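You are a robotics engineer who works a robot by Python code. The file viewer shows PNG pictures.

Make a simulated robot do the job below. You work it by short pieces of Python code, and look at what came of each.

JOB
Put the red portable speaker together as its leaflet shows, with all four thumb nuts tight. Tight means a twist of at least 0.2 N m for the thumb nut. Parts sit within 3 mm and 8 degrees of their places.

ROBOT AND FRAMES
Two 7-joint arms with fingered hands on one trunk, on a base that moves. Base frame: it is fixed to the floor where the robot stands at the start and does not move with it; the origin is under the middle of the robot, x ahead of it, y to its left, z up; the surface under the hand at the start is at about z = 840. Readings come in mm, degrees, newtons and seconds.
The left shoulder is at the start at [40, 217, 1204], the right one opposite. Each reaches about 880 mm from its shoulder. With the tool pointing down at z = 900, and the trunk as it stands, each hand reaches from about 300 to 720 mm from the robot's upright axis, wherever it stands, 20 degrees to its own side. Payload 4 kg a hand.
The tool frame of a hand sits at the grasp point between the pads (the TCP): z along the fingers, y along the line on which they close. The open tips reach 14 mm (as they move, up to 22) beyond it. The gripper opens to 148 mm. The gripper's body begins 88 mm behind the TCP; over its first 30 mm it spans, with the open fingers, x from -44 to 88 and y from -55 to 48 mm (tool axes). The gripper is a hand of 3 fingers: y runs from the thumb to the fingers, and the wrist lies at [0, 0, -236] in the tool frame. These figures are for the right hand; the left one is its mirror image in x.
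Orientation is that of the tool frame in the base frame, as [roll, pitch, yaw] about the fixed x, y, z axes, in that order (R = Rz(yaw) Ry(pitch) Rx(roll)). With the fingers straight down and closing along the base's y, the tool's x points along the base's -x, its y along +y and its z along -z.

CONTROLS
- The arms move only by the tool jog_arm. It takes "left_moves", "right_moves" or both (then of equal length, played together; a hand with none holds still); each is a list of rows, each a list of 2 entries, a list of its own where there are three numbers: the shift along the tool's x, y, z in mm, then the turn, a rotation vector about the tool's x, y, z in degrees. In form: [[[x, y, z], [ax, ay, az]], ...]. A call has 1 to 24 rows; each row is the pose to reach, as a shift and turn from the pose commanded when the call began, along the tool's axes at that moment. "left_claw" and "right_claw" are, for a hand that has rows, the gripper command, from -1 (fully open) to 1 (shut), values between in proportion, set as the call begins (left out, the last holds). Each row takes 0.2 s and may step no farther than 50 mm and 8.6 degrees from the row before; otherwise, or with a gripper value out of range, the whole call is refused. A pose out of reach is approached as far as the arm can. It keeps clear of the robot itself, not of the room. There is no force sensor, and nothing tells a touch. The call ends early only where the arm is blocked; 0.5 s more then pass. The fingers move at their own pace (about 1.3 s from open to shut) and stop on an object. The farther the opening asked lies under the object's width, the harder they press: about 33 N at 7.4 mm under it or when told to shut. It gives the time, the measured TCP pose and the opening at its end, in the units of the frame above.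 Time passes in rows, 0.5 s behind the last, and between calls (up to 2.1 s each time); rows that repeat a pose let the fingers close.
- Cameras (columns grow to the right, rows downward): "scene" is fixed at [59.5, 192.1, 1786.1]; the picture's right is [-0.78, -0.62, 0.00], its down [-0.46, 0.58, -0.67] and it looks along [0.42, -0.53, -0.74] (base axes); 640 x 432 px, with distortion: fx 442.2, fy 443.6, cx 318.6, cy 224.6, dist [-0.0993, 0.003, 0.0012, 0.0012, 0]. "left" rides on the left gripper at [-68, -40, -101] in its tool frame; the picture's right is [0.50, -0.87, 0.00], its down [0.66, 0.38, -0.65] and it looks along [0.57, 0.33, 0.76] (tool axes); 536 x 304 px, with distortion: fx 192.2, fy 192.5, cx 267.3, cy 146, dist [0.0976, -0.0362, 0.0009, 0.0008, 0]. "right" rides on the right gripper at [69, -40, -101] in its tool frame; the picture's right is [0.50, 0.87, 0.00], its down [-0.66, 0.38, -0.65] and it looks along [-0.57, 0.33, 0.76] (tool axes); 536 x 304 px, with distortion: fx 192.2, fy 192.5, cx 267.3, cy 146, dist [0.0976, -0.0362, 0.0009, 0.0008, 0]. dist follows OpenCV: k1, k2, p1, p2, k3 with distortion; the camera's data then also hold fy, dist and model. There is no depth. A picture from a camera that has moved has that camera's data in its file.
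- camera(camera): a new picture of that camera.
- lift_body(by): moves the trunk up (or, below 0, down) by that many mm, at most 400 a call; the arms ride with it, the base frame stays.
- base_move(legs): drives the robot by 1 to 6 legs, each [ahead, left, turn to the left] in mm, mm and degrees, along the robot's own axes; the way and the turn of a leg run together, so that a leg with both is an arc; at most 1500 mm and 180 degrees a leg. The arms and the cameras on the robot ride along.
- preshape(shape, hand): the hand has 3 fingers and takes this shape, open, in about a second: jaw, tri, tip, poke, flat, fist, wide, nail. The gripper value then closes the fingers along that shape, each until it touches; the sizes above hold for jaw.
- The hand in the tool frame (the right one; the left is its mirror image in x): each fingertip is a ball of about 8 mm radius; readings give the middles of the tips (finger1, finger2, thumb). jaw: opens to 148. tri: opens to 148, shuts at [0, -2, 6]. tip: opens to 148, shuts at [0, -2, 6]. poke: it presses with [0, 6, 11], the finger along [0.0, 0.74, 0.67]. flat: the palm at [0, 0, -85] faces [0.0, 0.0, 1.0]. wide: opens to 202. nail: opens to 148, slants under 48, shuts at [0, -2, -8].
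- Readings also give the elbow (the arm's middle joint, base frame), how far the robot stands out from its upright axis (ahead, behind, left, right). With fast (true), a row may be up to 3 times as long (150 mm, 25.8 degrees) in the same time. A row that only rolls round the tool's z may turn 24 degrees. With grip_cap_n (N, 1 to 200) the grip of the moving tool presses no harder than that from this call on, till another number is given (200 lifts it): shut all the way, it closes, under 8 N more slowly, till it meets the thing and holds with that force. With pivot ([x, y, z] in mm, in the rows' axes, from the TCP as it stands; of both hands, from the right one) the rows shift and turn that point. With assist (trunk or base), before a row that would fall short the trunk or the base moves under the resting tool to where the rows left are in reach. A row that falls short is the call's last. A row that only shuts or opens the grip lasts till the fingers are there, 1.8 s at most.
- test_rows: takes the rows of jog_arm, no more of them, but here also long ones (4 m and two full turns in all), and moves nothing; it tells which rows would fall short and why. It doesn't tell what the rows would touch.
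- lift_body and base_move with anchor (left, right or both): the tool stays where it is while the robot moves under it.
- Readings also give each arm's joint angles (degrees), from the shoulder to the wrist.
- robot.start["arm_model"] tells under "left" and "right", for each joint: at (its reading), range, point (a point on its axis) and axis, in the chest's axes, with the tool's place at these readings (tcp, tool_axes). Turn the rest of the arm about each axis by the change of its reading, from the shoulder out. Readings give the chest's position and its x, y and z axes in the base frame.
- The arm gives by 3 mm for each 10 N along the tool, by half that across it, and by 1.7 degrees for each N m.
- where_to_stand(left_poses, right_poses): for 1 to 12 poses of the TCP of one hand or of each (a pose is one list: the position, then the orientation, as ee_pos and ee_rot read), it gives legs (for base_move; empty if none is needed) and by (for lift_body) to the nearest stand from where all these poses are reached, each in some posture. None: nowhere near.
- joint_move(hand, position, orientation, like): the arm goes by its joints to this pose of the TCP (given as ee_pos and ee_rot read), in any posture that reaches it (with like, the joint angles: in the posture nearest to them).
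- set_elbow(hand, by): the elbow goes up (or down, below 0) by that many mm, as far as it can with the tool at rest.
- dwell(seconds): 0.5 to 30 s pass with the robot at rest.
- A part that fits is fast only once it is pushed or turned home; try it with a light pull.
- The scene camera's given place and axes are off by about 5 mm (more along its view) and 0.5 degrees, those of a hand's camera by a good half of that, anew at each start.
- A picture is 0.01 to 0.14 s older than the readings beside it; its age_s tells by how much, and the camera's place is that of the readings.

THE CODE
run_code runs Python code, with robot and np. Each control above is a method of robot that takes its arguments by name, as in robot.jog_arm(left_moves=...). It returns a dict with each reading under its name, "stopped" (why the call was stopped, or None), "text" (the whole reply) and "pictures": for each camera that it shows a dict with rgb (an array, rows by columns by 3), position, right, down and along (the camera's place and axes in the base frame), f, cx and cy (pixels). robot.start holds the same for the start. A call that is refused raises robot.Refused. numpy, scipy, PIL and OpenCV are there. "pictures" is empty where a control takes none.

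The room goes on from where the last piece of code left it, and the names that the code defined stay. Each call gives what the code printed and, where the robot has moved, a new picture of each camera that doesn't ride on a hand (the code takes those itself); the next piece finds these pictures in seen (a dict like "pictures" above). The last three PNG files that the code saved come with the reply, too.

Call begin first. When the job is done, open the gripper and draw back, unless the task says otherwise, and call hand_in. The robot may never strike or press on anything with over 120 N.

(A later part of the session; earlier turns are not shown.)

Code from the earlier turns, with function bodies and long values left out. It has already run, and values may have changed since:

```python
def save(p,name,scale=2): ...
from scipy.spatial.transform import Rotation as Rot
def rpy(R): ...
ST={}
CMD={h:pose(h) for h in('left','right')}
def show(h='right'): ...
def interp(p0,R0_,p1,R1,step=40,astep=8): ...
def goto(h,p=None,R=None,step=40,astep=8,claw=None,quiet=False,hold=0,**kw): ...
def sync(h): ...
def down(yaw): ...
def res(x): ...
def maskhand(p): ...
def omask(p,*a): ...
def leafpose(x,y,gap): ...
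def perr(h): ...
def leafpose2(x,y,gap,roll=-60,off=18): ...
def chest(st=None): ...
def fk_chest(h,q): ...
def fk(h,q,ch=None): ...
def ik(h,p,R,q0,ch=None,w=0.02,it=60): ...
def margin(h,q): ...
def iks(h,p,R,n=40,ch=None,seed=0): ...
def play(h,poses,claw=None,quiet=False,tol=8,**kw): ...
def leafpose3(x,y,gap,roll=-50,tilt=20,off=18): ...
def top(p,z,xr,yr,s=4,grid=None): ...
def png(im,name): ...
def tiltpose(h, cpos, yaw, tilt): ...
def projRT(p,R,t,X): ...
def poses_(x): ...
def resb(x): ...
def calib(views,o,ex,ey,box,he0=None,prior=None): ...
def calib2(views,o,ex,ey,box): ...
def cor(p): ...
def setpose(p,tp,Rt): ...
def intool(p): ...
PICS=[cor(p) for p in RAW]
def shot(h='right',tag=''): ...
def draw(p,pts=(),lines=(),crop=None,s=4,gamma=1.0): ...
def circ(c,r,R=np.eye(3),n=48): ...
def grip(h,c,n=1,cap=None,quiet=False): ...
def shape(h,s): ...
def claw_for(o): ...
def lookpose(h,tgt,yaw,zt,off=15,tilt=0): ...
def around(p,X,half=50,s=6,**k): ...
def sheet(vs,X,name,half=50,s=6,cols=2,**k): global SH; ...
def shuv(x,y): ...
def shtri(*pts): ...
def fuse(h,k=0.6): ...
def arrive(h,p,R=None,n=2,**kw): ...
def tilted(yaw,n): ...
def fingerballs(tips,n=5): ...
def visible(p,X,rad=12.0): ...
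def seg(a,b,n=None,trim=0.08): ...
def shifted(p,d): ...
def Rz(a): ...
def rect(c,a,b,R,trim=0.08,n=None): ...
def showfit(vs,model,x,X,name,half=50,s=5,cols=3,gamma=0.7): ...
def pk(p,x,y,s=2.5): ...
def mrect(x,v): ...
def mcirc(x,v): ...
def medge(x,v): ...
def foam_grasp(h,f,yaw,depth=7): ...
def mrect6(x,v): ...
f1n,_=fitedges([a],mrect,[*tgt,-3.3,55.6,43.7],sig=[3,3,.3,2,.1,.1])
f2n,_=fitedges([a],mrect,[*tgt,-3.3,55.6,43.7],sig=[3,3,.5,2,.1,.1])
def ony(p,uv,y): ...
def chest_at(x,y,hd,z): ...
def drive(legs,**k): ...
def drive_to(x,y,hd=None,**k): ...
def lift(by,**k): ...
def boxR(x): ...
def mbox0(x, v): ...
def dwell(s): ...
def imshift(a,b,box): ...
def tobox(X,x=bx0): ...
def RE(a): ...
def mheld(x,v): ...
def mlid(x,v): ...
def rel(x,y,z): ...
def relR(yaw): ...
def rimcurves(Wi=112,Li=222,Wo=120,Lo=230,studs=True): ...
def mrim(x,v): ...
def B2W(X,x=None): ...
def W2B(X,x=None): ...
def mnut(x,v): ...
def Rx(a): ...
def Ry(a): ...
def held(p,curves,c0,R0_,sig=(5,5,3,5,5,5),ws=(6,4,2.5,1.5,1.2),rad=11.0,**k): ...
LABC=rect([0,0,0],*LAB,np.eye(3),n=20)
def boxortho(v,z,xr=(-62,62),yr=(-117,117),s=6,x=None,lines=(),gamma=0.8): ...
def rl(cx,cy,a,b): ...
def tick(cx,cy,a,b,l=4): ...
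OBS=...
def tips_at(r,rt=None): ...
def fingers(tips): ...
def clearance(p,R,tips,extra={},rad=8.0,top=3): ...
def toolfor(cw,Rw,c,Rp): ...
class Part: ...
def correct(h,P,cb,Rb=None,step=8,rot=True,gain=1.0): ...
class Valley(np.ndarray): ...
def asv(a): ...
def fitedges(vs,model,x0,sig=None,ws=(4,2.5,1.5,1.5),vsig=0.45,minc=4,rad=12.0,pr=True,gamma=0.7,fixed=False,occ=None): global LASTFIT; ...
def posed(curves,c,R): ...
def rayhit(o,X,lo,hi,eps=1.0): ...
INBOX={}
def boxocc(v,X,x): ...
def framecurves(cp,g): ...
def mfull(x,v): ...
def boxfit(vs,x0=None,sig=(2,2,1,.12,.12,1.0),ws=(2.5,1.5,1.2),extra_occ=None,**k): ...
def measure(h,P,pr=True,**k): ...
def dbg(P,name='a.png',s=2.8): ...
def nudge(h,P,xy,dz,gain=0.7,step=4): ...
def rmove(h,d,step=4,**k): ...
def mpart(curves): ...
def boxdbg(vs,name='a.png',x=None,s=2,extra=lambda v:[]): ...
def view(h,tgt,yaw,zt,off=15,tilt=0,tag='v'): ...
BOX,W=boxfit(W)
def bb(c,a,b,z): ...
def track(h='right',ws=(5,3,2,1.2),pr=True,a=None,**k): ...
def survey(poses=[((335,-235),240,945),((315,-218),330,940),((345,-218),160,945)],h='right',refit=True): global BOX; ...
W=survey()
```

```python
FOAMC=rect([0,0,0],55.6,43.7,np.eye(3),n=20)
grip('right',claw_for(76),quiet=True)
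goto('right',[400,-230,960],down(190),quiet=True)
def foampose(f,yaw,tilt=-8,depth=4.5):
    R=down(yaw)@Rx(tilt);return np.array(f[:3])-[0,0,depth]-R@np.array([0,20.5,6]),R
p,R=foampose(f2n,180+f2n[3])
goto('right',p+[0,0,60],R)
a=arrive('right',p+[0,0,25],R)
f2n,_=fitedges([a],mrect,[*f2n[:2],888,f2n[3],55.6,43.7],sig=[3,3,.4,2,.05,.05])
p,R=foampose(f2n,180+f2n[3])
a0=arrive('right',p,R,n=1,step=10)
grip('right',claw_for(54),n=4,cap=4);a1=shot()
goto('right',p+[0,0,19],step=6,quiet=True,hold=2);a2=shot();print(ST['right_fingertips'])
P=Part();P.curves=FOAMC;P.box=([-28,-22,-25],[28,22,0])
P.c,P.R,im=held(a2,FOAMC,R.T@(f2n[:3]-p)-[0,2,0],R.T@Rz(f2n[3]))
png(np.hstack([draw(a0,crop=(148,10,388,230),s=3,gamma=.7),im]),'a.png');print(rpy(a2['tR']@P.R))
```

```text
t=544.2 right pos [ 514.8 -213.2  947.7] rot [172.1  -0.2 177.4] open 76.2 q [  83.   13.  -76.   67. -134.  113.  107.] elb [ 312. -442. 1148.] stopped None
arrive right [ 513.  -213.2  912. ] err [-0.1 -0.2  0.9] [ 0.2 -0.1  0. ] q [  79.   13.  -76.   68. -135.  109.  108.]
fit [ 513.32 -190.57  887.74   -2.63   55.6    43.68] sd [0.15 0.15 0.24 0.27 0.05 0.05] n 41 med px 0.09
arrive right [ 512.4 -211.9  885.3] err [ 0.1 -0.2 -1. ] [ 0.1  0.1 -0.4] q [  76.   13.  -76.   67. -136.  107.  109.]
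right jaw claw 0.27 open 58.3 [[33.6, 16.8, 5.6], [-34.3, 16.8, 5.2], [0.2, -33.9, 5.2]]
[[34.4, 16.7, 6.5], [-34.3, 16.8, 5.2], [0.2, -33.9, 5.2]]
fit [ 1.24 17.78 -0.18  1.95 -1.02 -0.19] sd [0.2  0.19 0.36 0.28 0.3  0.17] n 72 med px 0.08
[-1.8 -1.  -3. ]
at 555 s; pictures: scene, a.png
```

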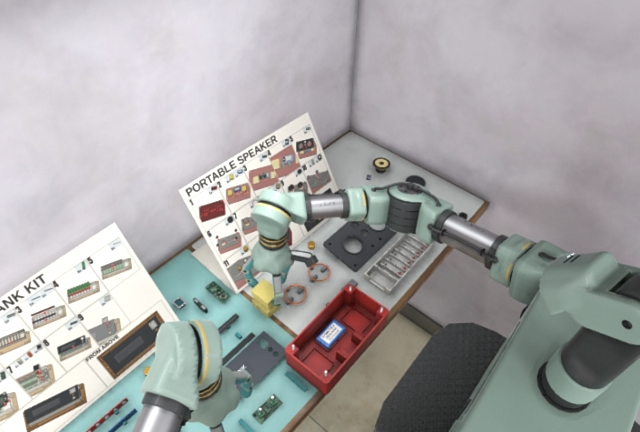

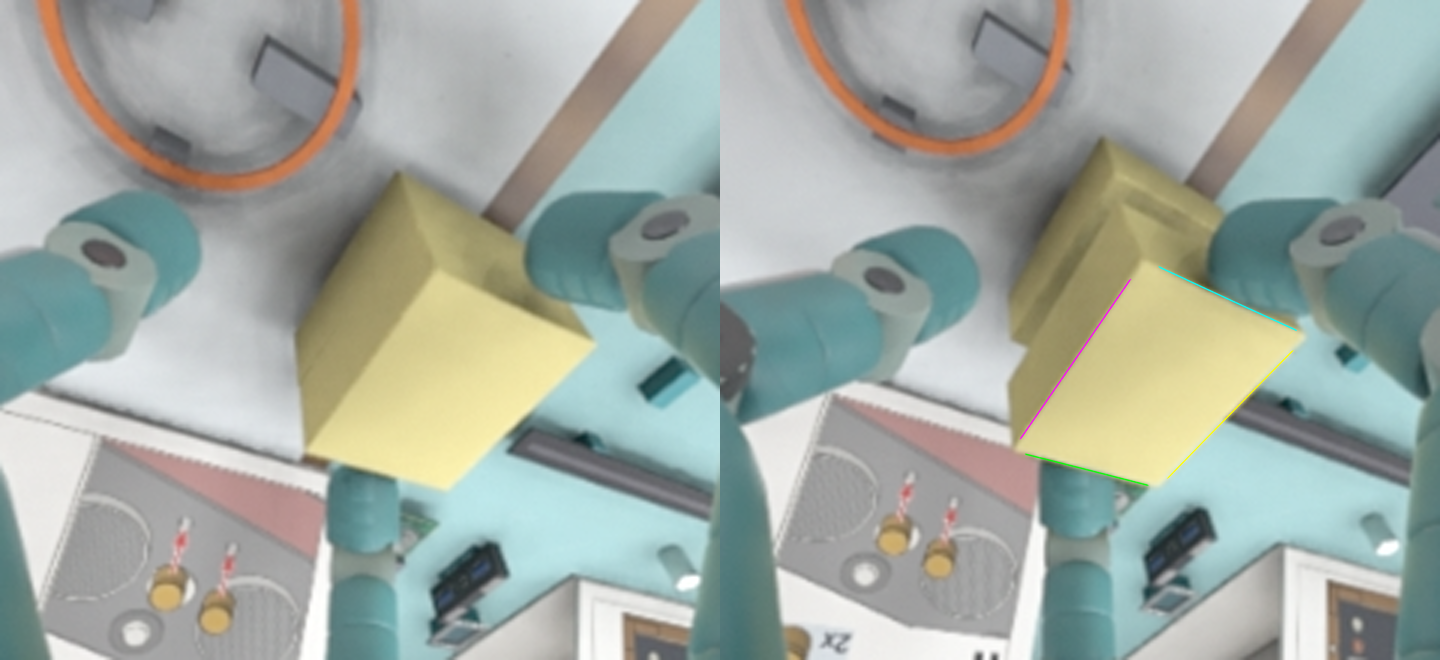

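```python
cw=CMD['right'][0]+CMD['right'][1]@P.c
goto('right',*toolfor(cw,Rz(-2.6),P.c,P.R),quiet=True,hold=2);a2=shot()
P.c,P.R,im=held(a2,FOAMC,P.c,P.R);c_before=P.c.copy();R_before=P.R.copy();ims=[im]
for o in [58,62,66,70]:
    grip('right',claw_for(o),n=3,cap=4);a3=shot()
    print('  shift',imshift(a2,a3,(275,85,300,110)))
    ims.append(draw(a3,crop=(148,10,388,230),s=3,gamma=.7))
    if imshift(a2,a3,(275,85,300,110))[2]<0.9 or abs(imshift(a2,a3,(275,85,300,110))[1])>4: break
Rt=a3['tR'];cg=c_before+Rt.T@np.array([0,0,-18.5])
c2,R2,im=held(a3,FOAMC,cg,R_before)
print('drift (tool-aligned world)',down(rpy(Rt)[2]).T@Rt@(c2-c_before),rpy(Rt@R2)-rpy(Rt@R_before))
png(np.hstack([ims[0],im]),'a.png')
```

```text
fit [ 1.38 17.67 -0.43  0.19  0.15 -0.08] sd [0.21 0.19 0.37 0.29 0.3  0.18] n 73 med px 0.08
right jaw claw 0.216 open 58.8 [[34.4, 18.7, 5.7], [-33.9, 18.2, 7.4], [0.2, -37.3, 5.3]]
  shift [1.66, 1.16, 0.99]
right jaw claw 0.162 open 61.6 [[34.1, 20.2, 5.9], [-33.8, 20.5, 6.4], [0.1, -38.6, 5.8]]
  shift [2.51, 1.96, 0.99]
right jaw claw 0.108 open 65.9 [[34.6, 19.8, 6.4], [-35.5, 21.3, 5.2], [-0.1, -41.1, 6.4]]
  shift [3.71, 2.93, 0.99]
right jaw claw 0.054 open 68.6 [[37.1, 20.8, 5.7], [-37.4, 21.0, 5.4], [0.2, -43.0, 5.5]]
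  shift [0.75, -12.3, 0.89]
fit [ 4.92 12.59 10.49 -6.27  6.85 -4.17] sd [0.3  0.26 0.58 0.5  0.38 0.26] n 51 med px 0.08
drift (tool-aligned world) [ 3.7 -3.2 11.6] [6.4 6.  5.2]
at 560 s; pictures: scene, a.png
```

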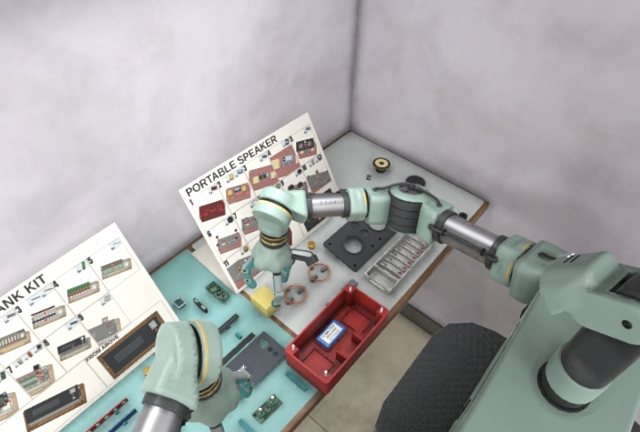

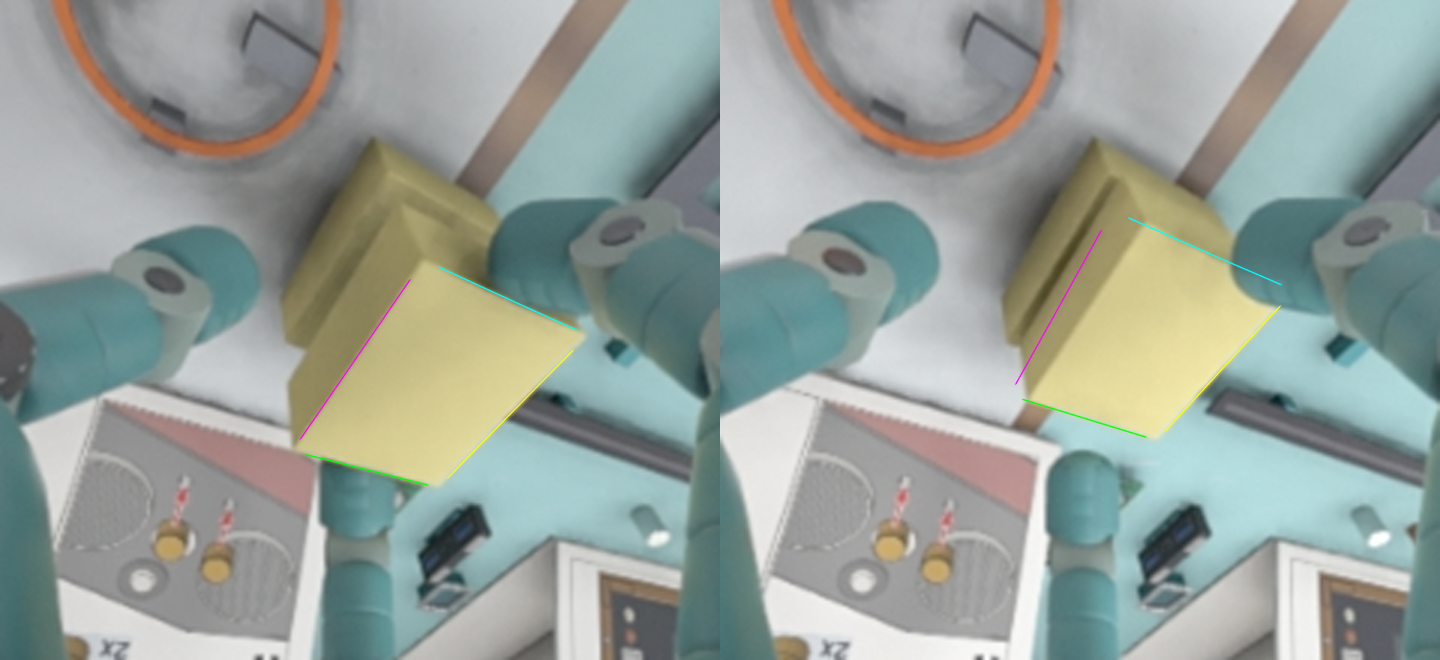

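```python
a66=PICS[-2];c66,R66,_=held(a66,FOAMC,c_before+[0,2.5,0],R_before)
w66=a3['tp']+a3['tR']@c66;print('held at 66',w66,rpy(a3['tR']@R66))
xl_,_=fitedges([a3],mrect,[w66[0],w66[1]+1,887.7,-2.6,55.6,43.7],sig=[3,3,.3,3,.01,.01],ws=(5,3,2,1.2))
png(draw(a3,lines=mrect(xl_,0),crop=(148,10,388,230),s=3,gamma=.7),'a.png')
```

```text
fit [ 0.76 20.9  -0.41 -2.16  0.09 -0.04] sd [0.21 0.2  0.37 0.29 0.29 0.17] n 74 med px 0.07
held at 66 [ 513.2 -191.3  908. ] [ 1.7  0.1 -2.8]
fit [ 513.14 -188.26  887.6    -2.97   55.6    43.7 ] sd [0.16 0.15 0.21 0.27 0.01 0.01] n 38 med px 0.05
at 560 s; pictures: a.png
```

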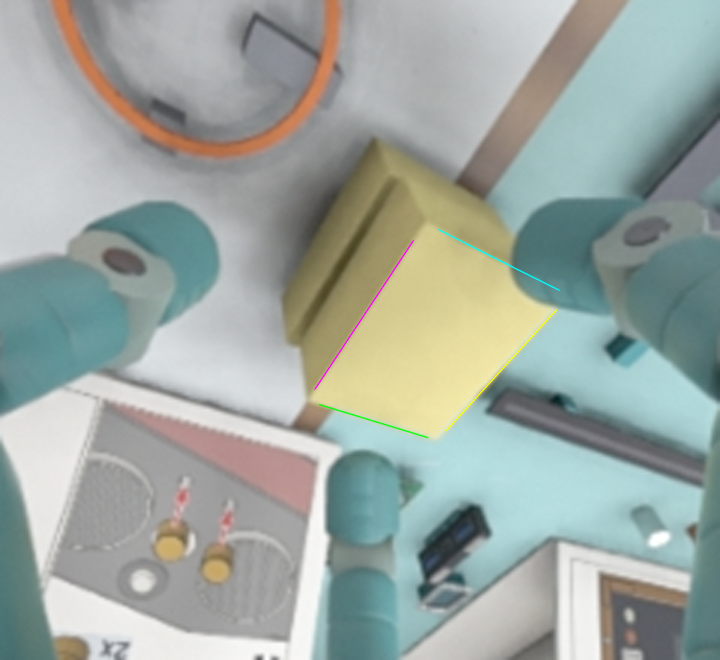

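```python
def pickfoam(f,yaw):
    p,R=foampose(f,yaw)
    grip('right',claw_for(76),quiet=True)
    a=arrive('right',p+[0,0,22],R,n=1)
    f,_=fitedges([a],mrect,f,sig=[3,3,.3,2,.01,.01]);p,R=foampose(f,yaw)
    arrive('right',p+[0,0,0.7],R,n=1,step=10)
    grip('right',claw_for(54),n=4,cap=4,quiet=True)
    goto('right',p+[0,0,20],step=8,quiet=True);goto('right',[p[0],p[1],950],step=20,quiet=True,hold=1);a2=shot()
    P=Part();P.curves=FOAMC;P.box=([-28,-22,-25],[28,22,0])
    P.c,P.R,P.im=held(a2,FOAMC,R.T@(f[:3]-p)-[0,3,0],R.T@Rz(f[3]));return P
P=pickfoam(xl_,180+xl_[3])
pF,RF=toolfor(B2W([0,69.5,35]),Rz(BOX[5]),P.c,P.R)
goto('right',[pF[0],pF[1],955],RF,quiet=True);goto('right',pF,RF,quiet=True,hold=1)
grip('right',claw_for(58),n=2,cap=4,quiet=True);grip('right',claw_for(62),n=2,cap=4,quiet=True)
P.c=P.c+[0,2,0]
measure('right',P);correct('right',P,[0,69.5,8],np.eye(3),step=10)
measure('right',P);dbg(P)
```

```text
arrive right [ 512.3 -209.2  908.8] err [0.3 0.1 0.6] [-0.1  0.   0.1] q [  79.   13.  -76.   68. -135.  109.  109.]
fit [ 513.48 -187.81  887.64   -2.9    55.6    43.7 ] sd [0.14 0.13 0.2  0.26 0.01 0.01] n 42 med px 0.07
arrive right [ 512.  -208.1  886.1] err [-0.4  0.8 -0.8] [ 0.1 -0.2 -0. ] q [  76.   13.  -76.   67. -136.  107.  110.]
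fit [ 0.74 16.04  0.1   2.8   0.06  0.37] sd [0.23 0.2  0.4  0.3  0.3  0.18] n 71 med px 0.07
part in box [-0.33 72.85 34.53] [ 2.2 -0.  -0.3] | in tool [ 0.7 19.5  1. ] | box d [0.7 0.6 0.3] sd [0.08 0.14 0.13] | tcp-cmd [-0.3  0.3  0.3]
part in box [ 0.35 69.7   8.08] [ 0.9 -0.7 -0.1] | in tool [ 0.6 19.5  0.5] | box d [ 0.3 -0.8  0.4] sd [0.07 0.13 0.08] | tcp-cmd [ 0.6 -0.9 -0.5]
at 576 s; pictures: scene, a.png
```

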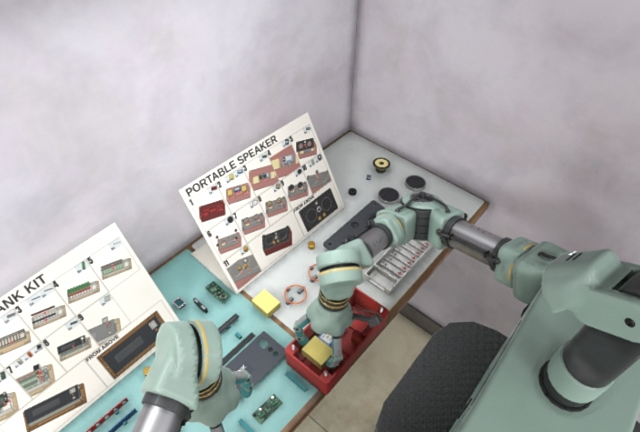

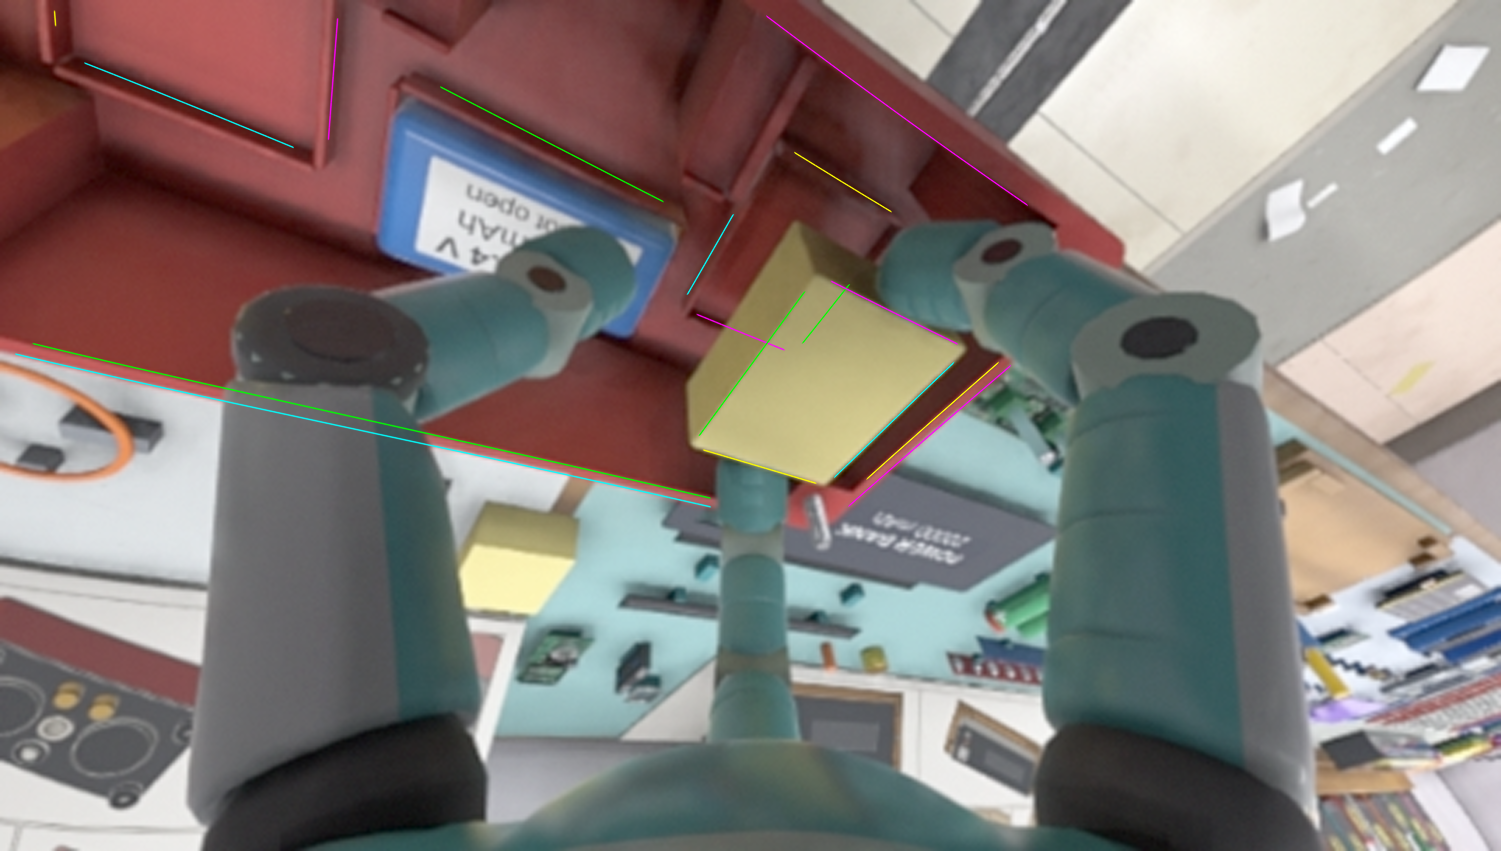

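```python
correct('right',P,[0,69.5,-3],np.eye(3),step=5);measure('right',P)
nudge('right',P,[0,69],-3);measure('right',P)
grip('right',claw_for(66),n=3,cap=4);measure('right',P);dbg(P)
```

```text
part in box [-0.02 69.31 -3.12] [-0.2  0.7  1. ] | in tool [ 0.8 19.   0.7] | box d [-0.1 -0.6 -0.2] sd [0.07 0.13 0.08] | tcp-cmd [ 0.1 -0.3 -0.8]
part in box [-0.71 69.11 -5.8 ] [-0.5 -0.1  0.7] | in tool [ 0.8 19.1  0.4] | box d [-0.4  0.2  0.4] sd [0.08 0.14 0.08] | tcp-cmd [-0.9  0.4 -0.2]
right jaw claw 0.108 open 65.2 [[34.8, 20.7, 5.8], [-34.2, 20.4, 5.9], [0.2, -41.4, 6.1]]
part in box [-0.47 70.53 -5.84] [0.5 0.5 0.9] | in tool [ 0.6 20.5  0.5] | box d [-0.3  0.1  0.4] sd [0.07 0.13 0.08] | tcp-cmd [-0.9  0.4 -0.3]
at 579 s; pictures: scene, a.png
```

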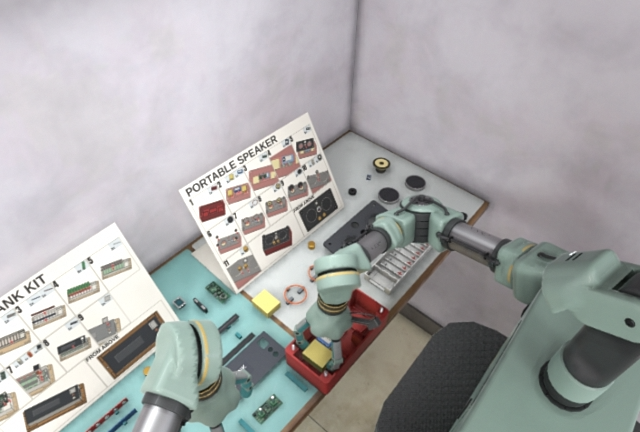

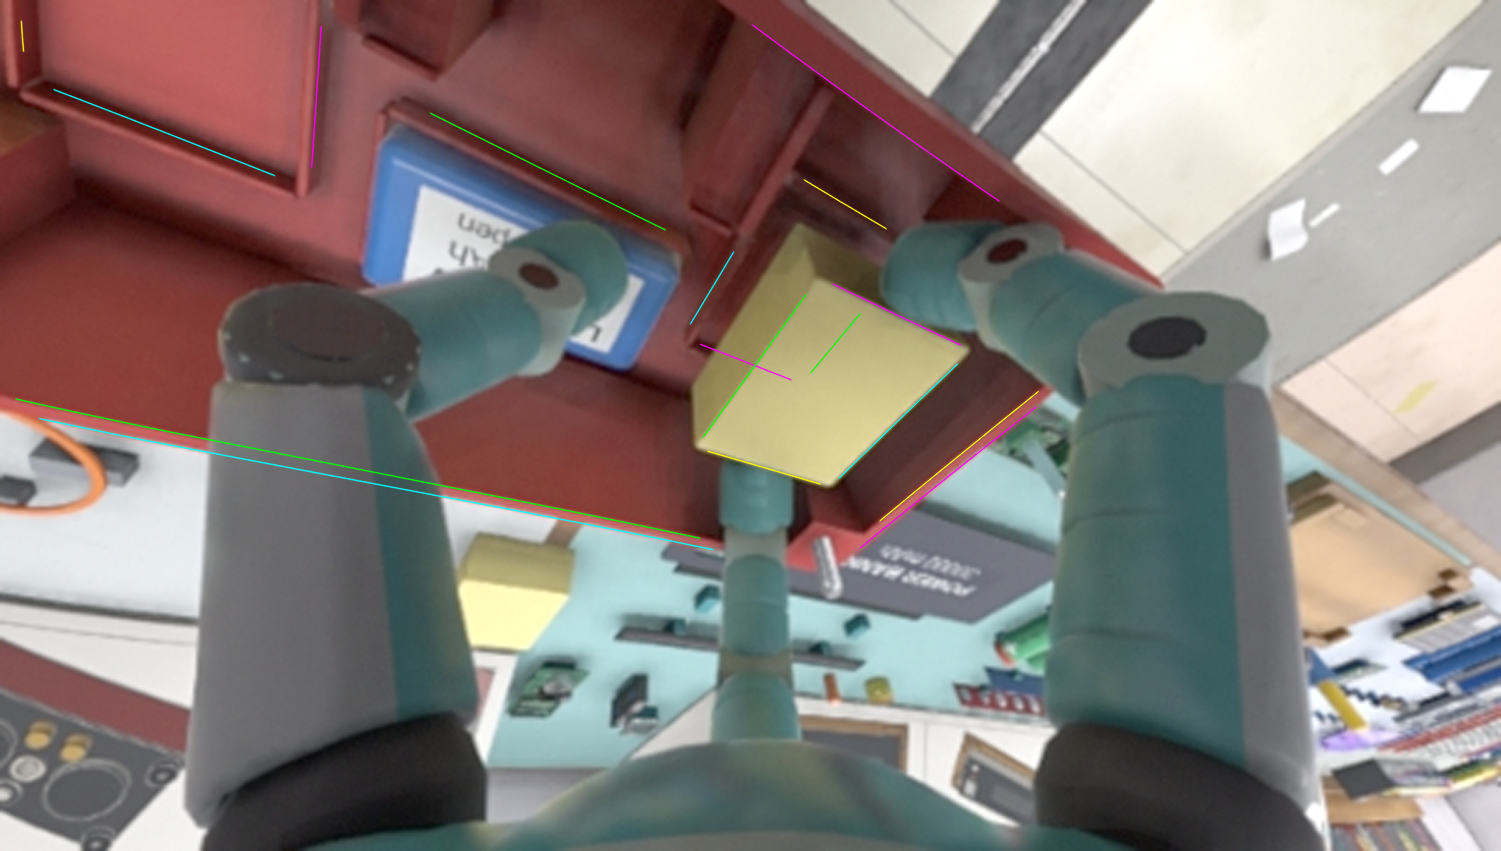

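```python
def align(h,P,cb,Rb,tol=0.45,atol=0.5,n=6):
    for i in range(n):
        e=P.cb[:2]-np.array(cb[:2]);ae=np.degrees(Rot.from_matrix(P.Rb@Rb.T).as_rotvec())
        if np.abs(e).max()<tol and abs(ae[2])<atol and abs(P.cb[2]-cb[2])<1.2: return True
        if abs(ae[2])>=atol or np.abs(ae[:2]).max()>1.5: correct(h,P,cb,Rb,step=4)
        else: correct(h,P,cb,rot=False,gain=0.7,step=4)
        measure(h,P)
    return False
print(align('right',P,[0,69.7,-8.5],np.eye(3)))
```

```text
part in box [-0.07 68.63 -8.36] [-0.2  0.   0.9] | in tool [ 0.6 19.9  0.2] | box d [-0.6 -0.2  0.7] sd [0.07 0.13 0.07] | tcp-cmd [-0.4 -0.4 -0.5]
part in box [ 0.04 70.04 -8.99] [-0.2 -0.1 -1.6] | in tool [ 0.5 19.6  0.5] | box d [-0.3 -0.6  0.1] sd [0.07 0.14 0.08] | tcp-cmd [-0.9 -0.1 -0.9]
part in box [-0.4  70.03 -9.4 ] [ 1.  -0.8  0.1] | in tool [ 0.9 20.4  1.1] | box d [-0.3 -0.   1. ] sd [0.07 0.14 0.07] | tcp-cmd [-0.3 -0.2 -0.7]
True
at 581 s; pictures: scene
```

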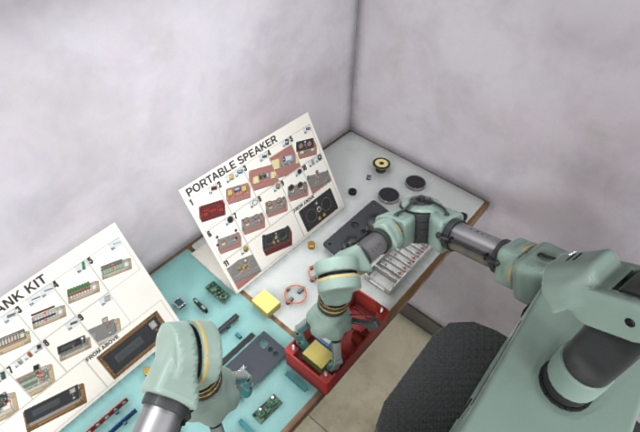

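```python
grip('right',claw_for(70),n=3,cap=4);a=shot()
goto('right',CMD['right'][0]+[0,0,50],step=12,quiet=True);grip('right',claw_for(120),quiet=True)
INBOX['foamL']=([-28,50,-59],[28,94,-26])
W=survey([((320,-175),180,945),((320,-180),240,945),((318,-170),330,945)])
xx,_=fitedges(W,mpart(FOAMC),[0,72.3,-27,0,0,0],sig=[3,3,4,6,6,5],fixed=True,ws=(5,3,2,1.2))
sheet(W[:3],B2W([0,72,-40]),'a.png',half=50,s=6,cols=3,gamma=.6,lines=mpart(FOAMC)(xx,0))
```

```text
right jaw claw 0.054 open 69.7 [[37.2, 21.5, 6.0], [-36.5, 22.2, 5.9], [0.6, -42.7, 6.1]]
238 [ 253. -213. 1045.] [  80.   15.  -79.  113. -142.  127.  140.]
239 [ 319. -256. 1046.] [  87.   16.  -88.  113. -130.  113.   88.]
240 [ 392. -170. 1046.] [  96.   14.  -98.  112. -117.   98.    6.]
fit [ 318.45 -222.03  901.68    0.07   -0.19   -2.27] sd [0.26 0.27 0.23 0.05 0.04 0.02] n 496 med px 0.15
fit [  0.02  72.42 -34.06   1.08   0.04   0.53] sd [0.05 0.05 0.1  0.27 0.25 0.14] n 240 med px 0.15
at 591 s; pictures: scene, a.png
```

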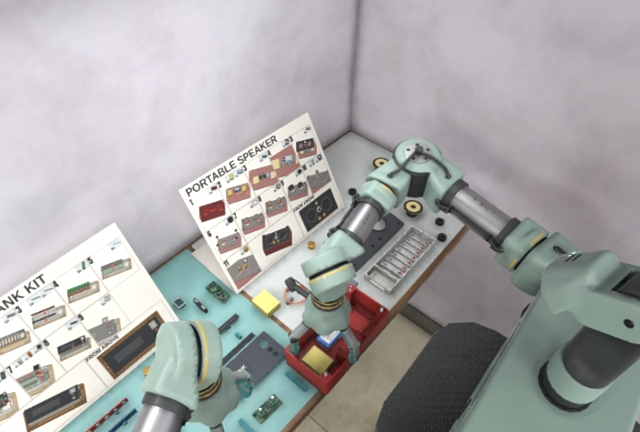

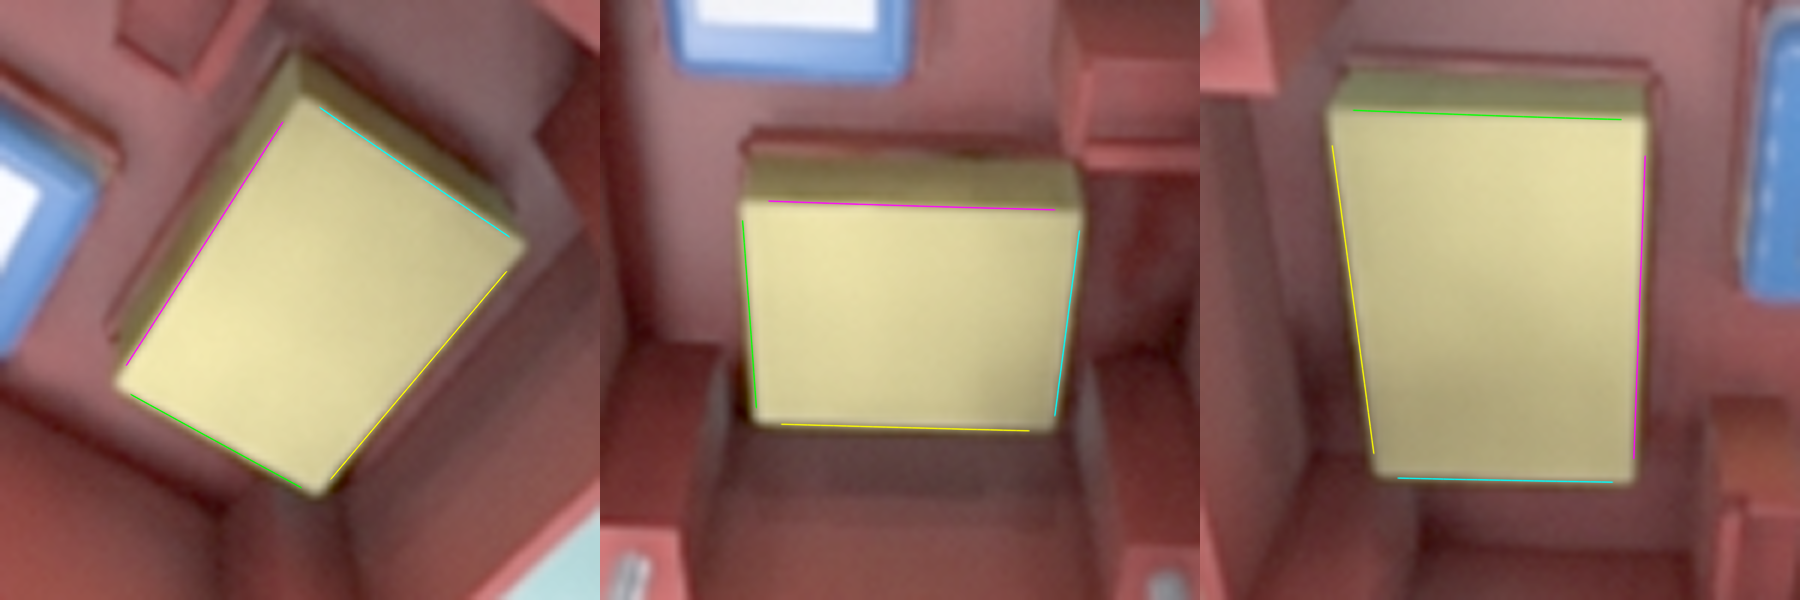

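```python
INBOX['foamL']=([-28,50,-59],[28,94,-34])
def foampose(f,yaw,tilt=-3,depth=4.5):
    R=down(yaw)@Rx(tilt);return np.array(f[:3])-[0,0,depth]-R@np.array([0,20.5,6]),R
goto('right',[420,-190,950],down(350),quiet=True)
p,R=foampose(f1n,f1n[3]);goto('right',p+[0,0,70],R);a=shot()
f1n,_=fitedges([a],mrect,f1n,sig=[3,3,.3,2,.01,.01],ws=(5,3,2,1.2))
P=pickfoam(f1n,f1n[3])
pF,RF=toolfor(B2W([0,-69.5,35]),Rz(BOX[5]),P.c,P.R)
goto('right',[pF[0],pF[1],955],RF,quiet=True);goto('right',pF,RF,quiet=True,hold=1)
grip('right',claw_for(58),n=2,cap=4,quiet=True);grip('right',claw_for(62),n=2,cap=4,quiet=True)
P.c=P.c+[0,3,0]
measure('right',P);correct('right',P,[0,-68.5,8],np.eye(3),step=10)
measure('right',P);correct('right',P,[0,-68.5,-4],np.eye(3),step=5);measure('right',P);dbg(P)
```

```text
t=593.7 right pos [ 514.5 -171.8  931.7] rot [177.1   0.   -4. ] open 118.2 q [  96.   -0. -108.   56. -105.   96.  -63.] elb [ 319. -359. 1219.] stopped None
fit [ 515.1  -192.8   863.78   -4.07   55.6    43.73] sd [0.11 0.12 0.24 0.25 0.01 0.01] n 48 med px 0.13
arrive right [ 516.6 -172.3  885.8] err [ 0.1 -0.2 -0.4] [ 0.1 -0.1  0. ] q [  92.   -1. -109.   54. -107.   93.  -62.]
fit [ 515.11 -192.32  863.6    -3.96   55.6    43.73] sd [0.14 0.12 0.21 0.27 0.01 0.01] n 41 med px 0.11
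arrive right [ 516.2 -171.1  865.3] err [-0.3  0.5  0.6] [ 0.2 -0.   0. ] q [  89.   -2. -110.   52. -107.   91.  -62.]
fit [ 0.42 17.01  1.5   1.67  0.57  0.46] sd [0.22 0.19 0.39 0.35 0.35 0.19] n 67 med px 0.11
part in box [  1.16 -71.61  35.02] [-1.4  0.9  0.2] | in tool [ 0.9 19.7  1.3] | box d [-0.3  0.5  0.8] sd [0.09 0.14 0.15] | tcp-cmd [0.5 1.1 0.5]
part in box [ -1.07 -68.4    7.46] [-0.8 -0.4 -0.4] | in tool [ 1.1 20.   1.5] | box d [-0.3 -0.   0. ] sd [0.08 0.13 0.09] | tcp-cmd [-0.7  1.  -0.6]
part in box [ -0.8  -68.98  -3.45] [-0.3  0.4 -0.6] | in tool [ 0.9 19.8  2. ] | box d [-0.1  0.2  0. ] sd [0.08 0.12 0.08] | tcp-cmd [-0.9  0.6  0.4]
at 610 s; pictures: scene, a.png
```

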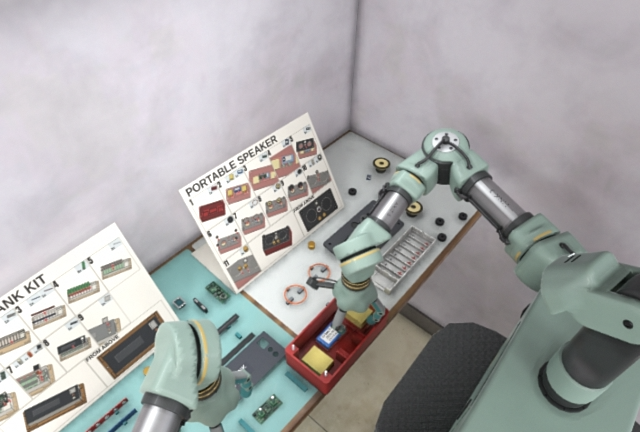

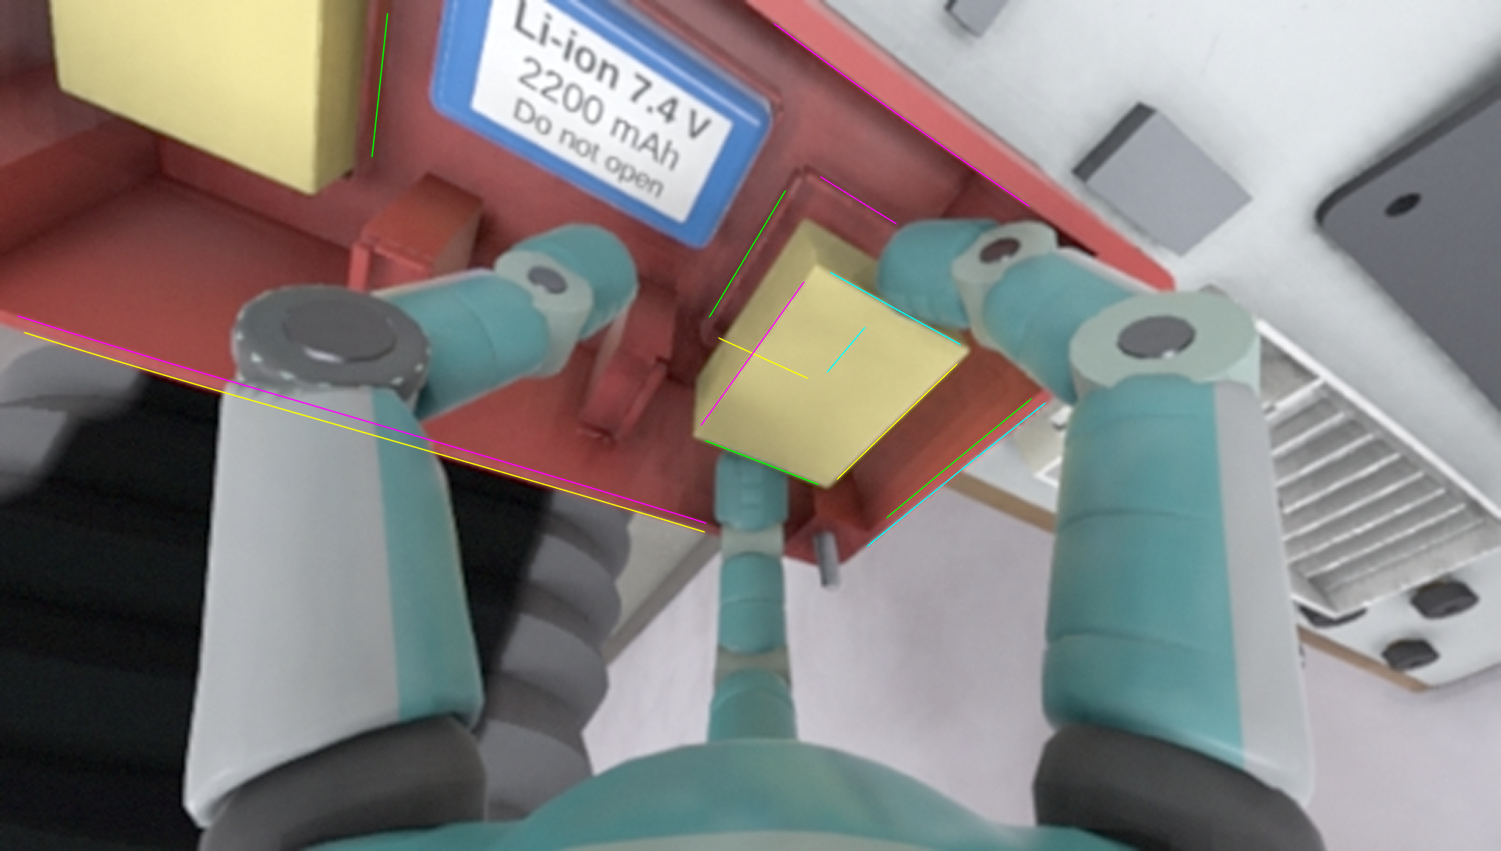

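```python
print(align('right',P,[0,-68.6,-9],np.eye(3)))
grip('right',claw_for(66),n=2,cap=4);measure('right',P)
if P.c[2]<4:
    print(align('right',P,[0,-69.9,-9.5],np.eye(3),n=4))
grip('right',claw_for(70),n=3,cap=4);a=shot()
goto('right',CMD['right'][0]+[0,0,50],step=12,quiet=True);grip('right',claw_for(120),quiet=True)
INBOX['foamR']=([-28,-94,-59],[28,-50,-34])
W=survey([((315,-265),340,945),((320,-280),240,945),((330,-270),170,945)])
xx,_=fitedges(W,mpart(FOAMC),[0,-72.3,-31,0,0,0],sig=[3,3,4,6,6,5],fixed=True,ws=(5,3,2,1.2))
sheet(W[:3],B2W([0,-72,-40]),'a.png',half=50,s=6,cols=3,gamma=.6,lines=mpart(FOAMC)(xx,0))
```

```text
part in box [ -0.62 -68.13  -9.02] [ 0.5 -0.7  1.4] | in tool [ 0.1 19.4  1.7] | box d [0.8 0.3 0.2] sd [0.07 0.13 0.09] | tcp-cmd [0.1 0.7 0.2]
part in box [  0.22 -69.84  -9.7 ] [-0.2  0.2 -0.6] | in tool [ 0.3 19.8  1.7] | box d [0.5 0.4 0.7] sd [0.07 0.12 0.07] | tcp-cmd [-0.5 -0.1 -0.1]
part in box [  0.52 -68.87  -8.95] [-0.5  0.6 -0.2] | in tool [ 0.7 20.3  2. ] | box d [0.4 0.2 0.3] sd [0.08 0.13 0.11] | tcp-cmd [-0.4  0.  -0.2]
part in box [  0.51 -69.25  -9.27] [-0.7  0.8  0.1] | in tool [ 0.7 20.3  2.1] | box d [0.5 0.6 0.7] sd [0.07 0.12 0.08] | tcp-cmd [-0.  -0.2 -0. ]
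part in box [ -0.06 -67.91  -8.43] [-0.4  0.4  0.5] | in tool [ 1.  19.9  2. ] | box d [-0.4  0.3  0.2] sd [0.07 0.13 0.08] | tcp-cmd [-1.2  0.1  0.1]
part in box [ -0.48 -67.73  -8.39] [ 0.  -0.3  0.4] | in tool [ 0.7 19.9  1.8] | box d [-0.3  0.3  0.2] sd [0.07 0.13 0.09] | tcp-cmd [-1.1  0.6  0.4]
False
right jaw claw 0.108 open 64.9 [[34.2, 21.8, 6.0], [-33.7, 20.2, 5.1], [-0.7, -40.1, 5.6]]
part in box [ -0.04 -68.41  -8.1 ] [-0.4  0.6 -1.1] | in tool [ 0.8 20.6  1.4] | box d [-0.3  0.4  0.3] sd [0.07 0.13 0.09] | tcp-cmd [-0.9  0.7  0.3]
part in box [ -0.42 -70.92 -10.82] [-0.4 -0.7  0.8] | in tool [ 0.5 21.1  1.5] | box d [0.7 0.4 0. ] sd [0.07 0.13 0.1 ] | tcp-cmd [-0.   0.3 -1.1]
part in box [  1.32 -69.33  -9.28] [0.7 1.2 0.7] | in tool [ 0.8 20.5  1.8] | box d [-0.1  0.5  0. ] sd [0.09 0.13 0.08] | tcp-cmd [ 0.3  0.4 -0.2]
part in box [ -0.48 -69.34  -9.5 ] [-0.7 -0.6  0.2] | in tool [ 1.  20.7  2. ] | box d [ 0.5 -0.1  1. ] sd [0.07 0.13 0.1 ] | tcp-cmd [0.  0.5 0.7]
part in box [ -0.13 -70.72 -10.74] [-0.9 -0.8 -0.9] | in tool [ 0.7 20.8  2. ] | box d [0.4 0.1 1. ] sd [0.07 0.12 0.08] | tcp-cmd [-0.  -0.1 -0.6]
False
right jaw claw 0.054 open 69.3 [[36.8, 21.0, 6.3], [-37.6, 21.3, 6.1], [-0.6, -42.7, 6.3]]
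262 [ 389. -252. 1047.] [  98.   29. -101.  122. -117.   96.   -9.]
263 [ 320. -356. 1046.] [  88.   32.  -89.  121. -127.  111.   81.]
264 [ 259. -295. 1047.] [  80.   30.  -78.  118. -138.  125.  142.]
fit [ 318.21 -221.61  901.64    0.04    0.02   -2.57] sd [0.26 0.26 0.23 0.04 0.05 0.03] n 550 med px 0.17
fit [  0.3  -71.8  -34.22  -0.18   0.13   0.29] sd [0.04 0.04 0.09 0.32 0.24 0.11] n 240 med px 0.18
at 629 s; pictures: scene, a.png
```

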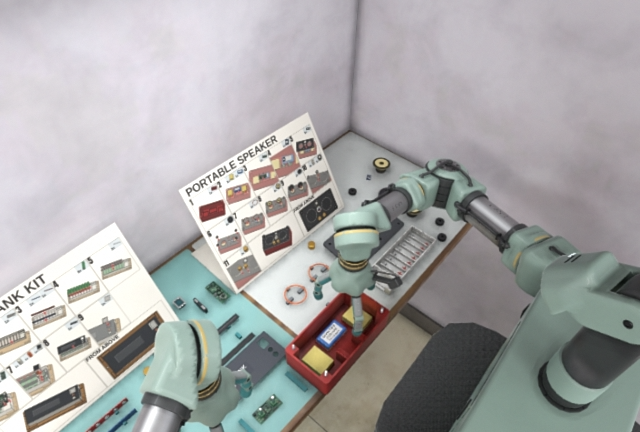

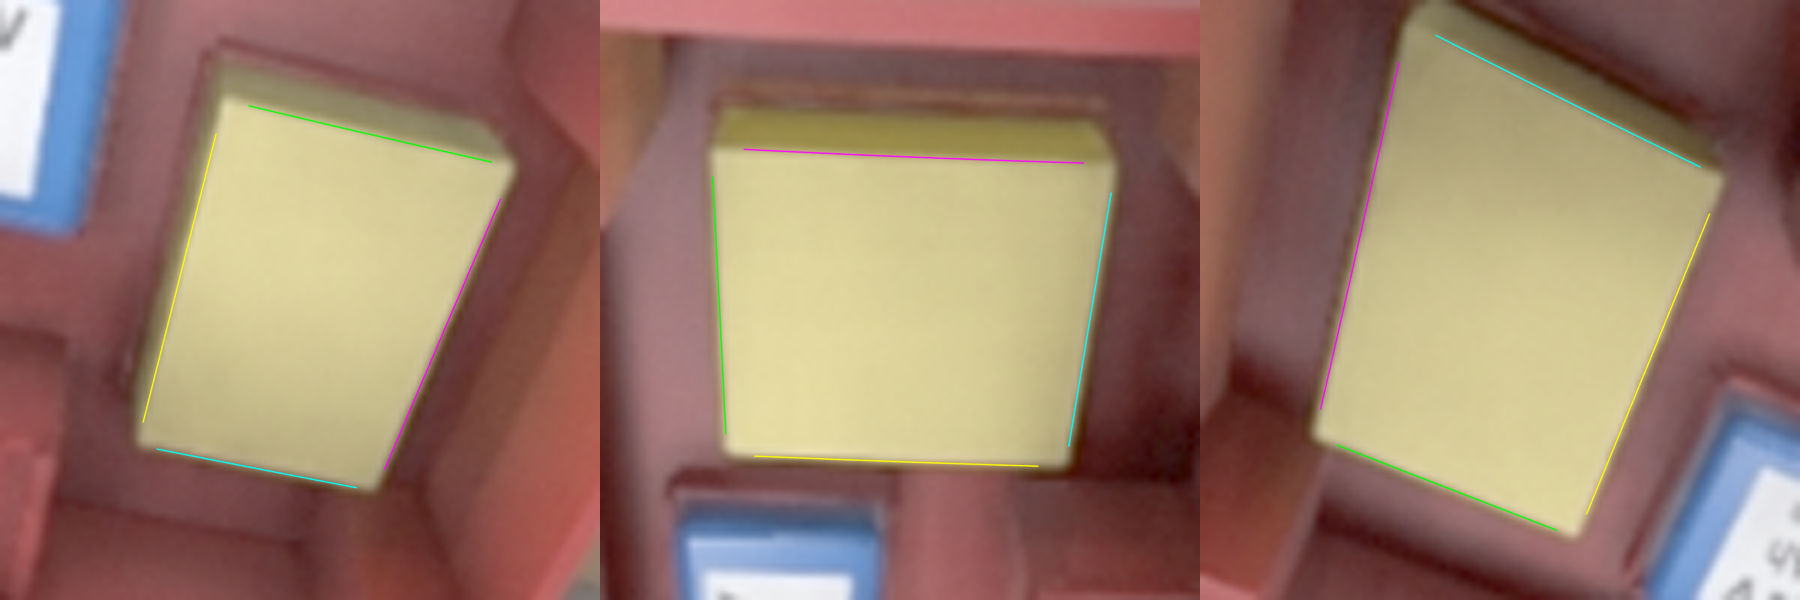

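```python
def press(h,xy,ztop,R,over,tip=15.0,ref=None,steps=None,pre=18):
    """press closed tips on a point (box frame) whose top is at ztop; over = mm commanded past contact"""
    zc=ztop+tip
    arrive(h,B2W([*xy,zc+pre]),R,n=1,step=15)
    goto(h,B2W([*xy,zc+3]),step=6,quiet=True);out=[]
    for o in (steps or [over]):
        goto(h,B2W([*xy,zc-o]),step=3,quiet=True,hold=1,tol=25);a=shot(h,'press');t=W2B(a['tp']);out.append(a)
        print('  over',o,'tcp z',round(t[2],1),'lag',round(t[2]-(zc-o),1),'xy',t[:2])
    goto(h,B2W([*xy,zc+pre]),step=6,quiet=True);return out
grip('right',1,n=2,cap=200,quiet=True)
for y,yaw in[(-70,357.5),(70,177.5)]:
    R=down(yaw);print(clearance(B2W([0,y,-21]),R,tips_at(5.5)))
    goto('right',B2W([0,y,45]),down(270) if y>0 else R,quiet=True);goto('right',B2W([0,y,45]),R,quiet=True)
    press('right',(0,y),-34,R,4.5,steps=[2,4.5]);goto('right',B2W([0,y,45]),quiet=True)
```

```text
[(0.2, 'post-1-1', 'f2', 'mid'), (0.2, 'post1-1', 'f1', 'mid'), (2.1, 'stud-1-1', 'f2', 'mid')]
   >> ['right hand out of reach, approached as far as the arm can: row 8 (row 8: joint 5, 7 at its end (1 is at the shoulder); short by 2.0 mm and 9.0 degrees)']
!! STOP/SHORT None err [11.3 11.9 -0.7] [  0.6   0.1 110.7]
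t=636.0 right pos [ 327.1 -278.7  945.8] rot [-179.7   -0.4  116. ] open 0.0 q [  68.   27.  -62.  120. -163.  152.  174.] elb [ 265. -530. 1074.] stopped None
Traceback (most recent call last):
  File "code106", line 14, in <module>
    goto('right',B2W([0,y,45]),down(270) if y>0 else R,quiet=True);goto('right',B2W([0,y,45]),R,quiet=True)
    ~~~~^^^^^^^^^^^^^^^^^^^^^^^^^^^^^^^^^^^^^^^^^^^^^^^^^^^^^^^^^^
  File "code3", line 45, in goto
    return play(h,ps+[ps[-1]]*hold,claw,quiet,**kw)
  File "code14", line 16, in play
    raise RuntimeError('move fell short')
RuntimeError: move fell short
at 636 s; pictures: scene
```

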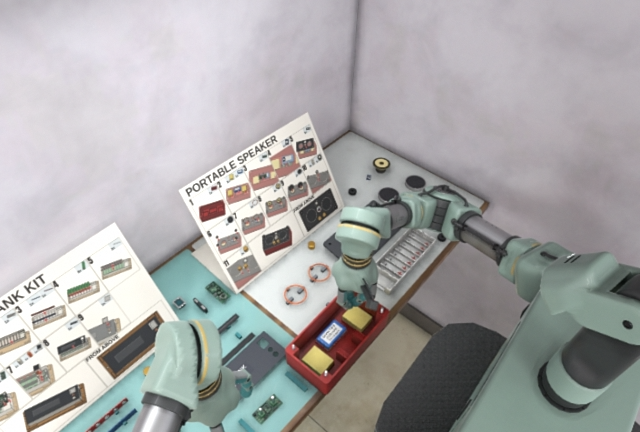

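```python
def goto(h,p=None,R=None,step=40,astep=8,claw=None,quiet=False,hold=0,**kw):
    p0,R0_=CMD[h]
    p=p0 if p is None else np.array(p,float); R=R0_ if R is None else R
    q=Rot.from_matrix(R0_.T@R).as_quat();tw=(np.degrees(2*np.arctan2(q[2],q[3]))+180)%360-180
    sg=1 if h=='right' else -1;q7=ST[h+'_joint angles'][6];alt=tw-360*np.sign(tw)
    if abs(tw)>60 and abs(q7+sg*tw)>165 and abs(q7+sg*alt)<abs(q7+sg*tw):
        Rs=R@Rz(-tw);sw=Rot.from_matrix(R0_.T@Rs).as_rotvec();n=max(int(abs(alt)/astep)+2,int(np.linalg.norm(p-p0)/step)+1)
        ps=[(p0+(p-p0)*k/n,R0_@Rot.from_rotvec(sw*k/n).as_matrix()@Rz(alt*k/n)) for k in range(1,n+1)]
    else: ps=interp(p0,R0_,p,R,step,astep)
    return play(h,ps+[ps[-1]]*hold,claw,quiet,**kw)
for y,yaw in[(-68,357.5),(68,177.5)]:
    R=down(yaw)
    goto('right',B2W([0,y,45]),R,quiet=True)
    press('right',(0,y),-34,R,4.5,steps=[2,4.5]);goto('right',B2W([0,y,45]),quiet=True)
show()
```

```text
arrive right [ 314.6 -288.9  900. ] err [-0.6  0.7 -0.6] [-0.1  0.1  0.2] q [  93.   33. -103.  122. -123.   95.  -28.]
  over 2 tcp z -19.2 lag 1.8 xy [  0.1 -69.2]
  over 4.5 tcp z -19.5 lag 4.0 xy [  0.3 -69.1]
arrive right [ 321.8 -153.2  902.7] err [0.6 0.5 2.1] [ 0.4 -0.1  0. ] q [  74.   12.  -80.  109. -148.  126.  141.]
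  over 2 tcp z -19.1 lag 1.9 xy [ 0.2 68.1]
  over 4.5 tcp z -19.0 lag 4.5 xy [ 0.  68.1]
t=661.7 right pos [ 320.8 -155.3  947.6] rot [179.6   0.  177.5] open 0.0 q [  79.   11.  -77.  110. -144.  130.  141.] elb [ 310. -432. 1124.] stopped None
at 662 s; pictures: scene
```

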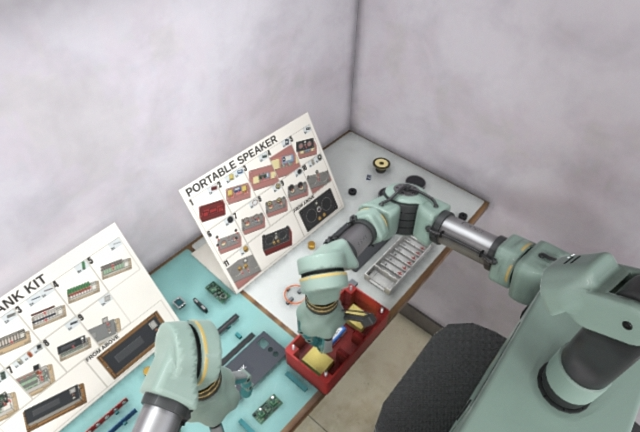

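```python
import inspect, time
s=shot('scene');save(draw(s,s=2),'scene.png') if False else None
print(OBS, INBOX if len(str(INBOX))<1500 else 'long')
```

```text
{'wallB': ([56, -115, -63], [60, 115, 0]), 'wallF': ([-60, -115, -63], [-56, 115, 0]), 'wallL': ([-60, 111, -63], [60, 115, 0]), 'wallR': ([-60, -115, -63], [60, -111, 0]), 'floor': ([-60, -115, -63], [60, 115, -59]), 'pedL': ([-56, 22, -56], [-22, 36, -17.5]), 'pedR': ([-56, -36, -56], [-22, -22, -17.5]), 'post-1-1': (array([ -60, -115,  -56]), array([-36, -90,   0])), 'stud-1-1': ([-48, -103, 0], [-42, -97, 16]), 'post-11': (array([-60,  90, -56]), array([-36, 115,   0])), 'stud-11': ([-48, 97, 0], [-42, 103, 16]), 'post1-1': (array([  36, -115,  -56]), array([ 60, -90,   0])), 'stud1-1': ([42, -103, 0], [48, -97, 16]), 'post11': (array([ 36,  90, -56]), array([ 60, 115,   0])), 'stud11': ([42, 97, 0], [48, 103, 16])} {'batt': ([1, -34, -59], [39, 34, -39]), 'foamL': ([-28, 50, -59], [28, 94, -34]), 'foamR': ([-28, -94, -59], [28, -50, -34])}
at 662 s; pictures: none, as the robot has not moved
```

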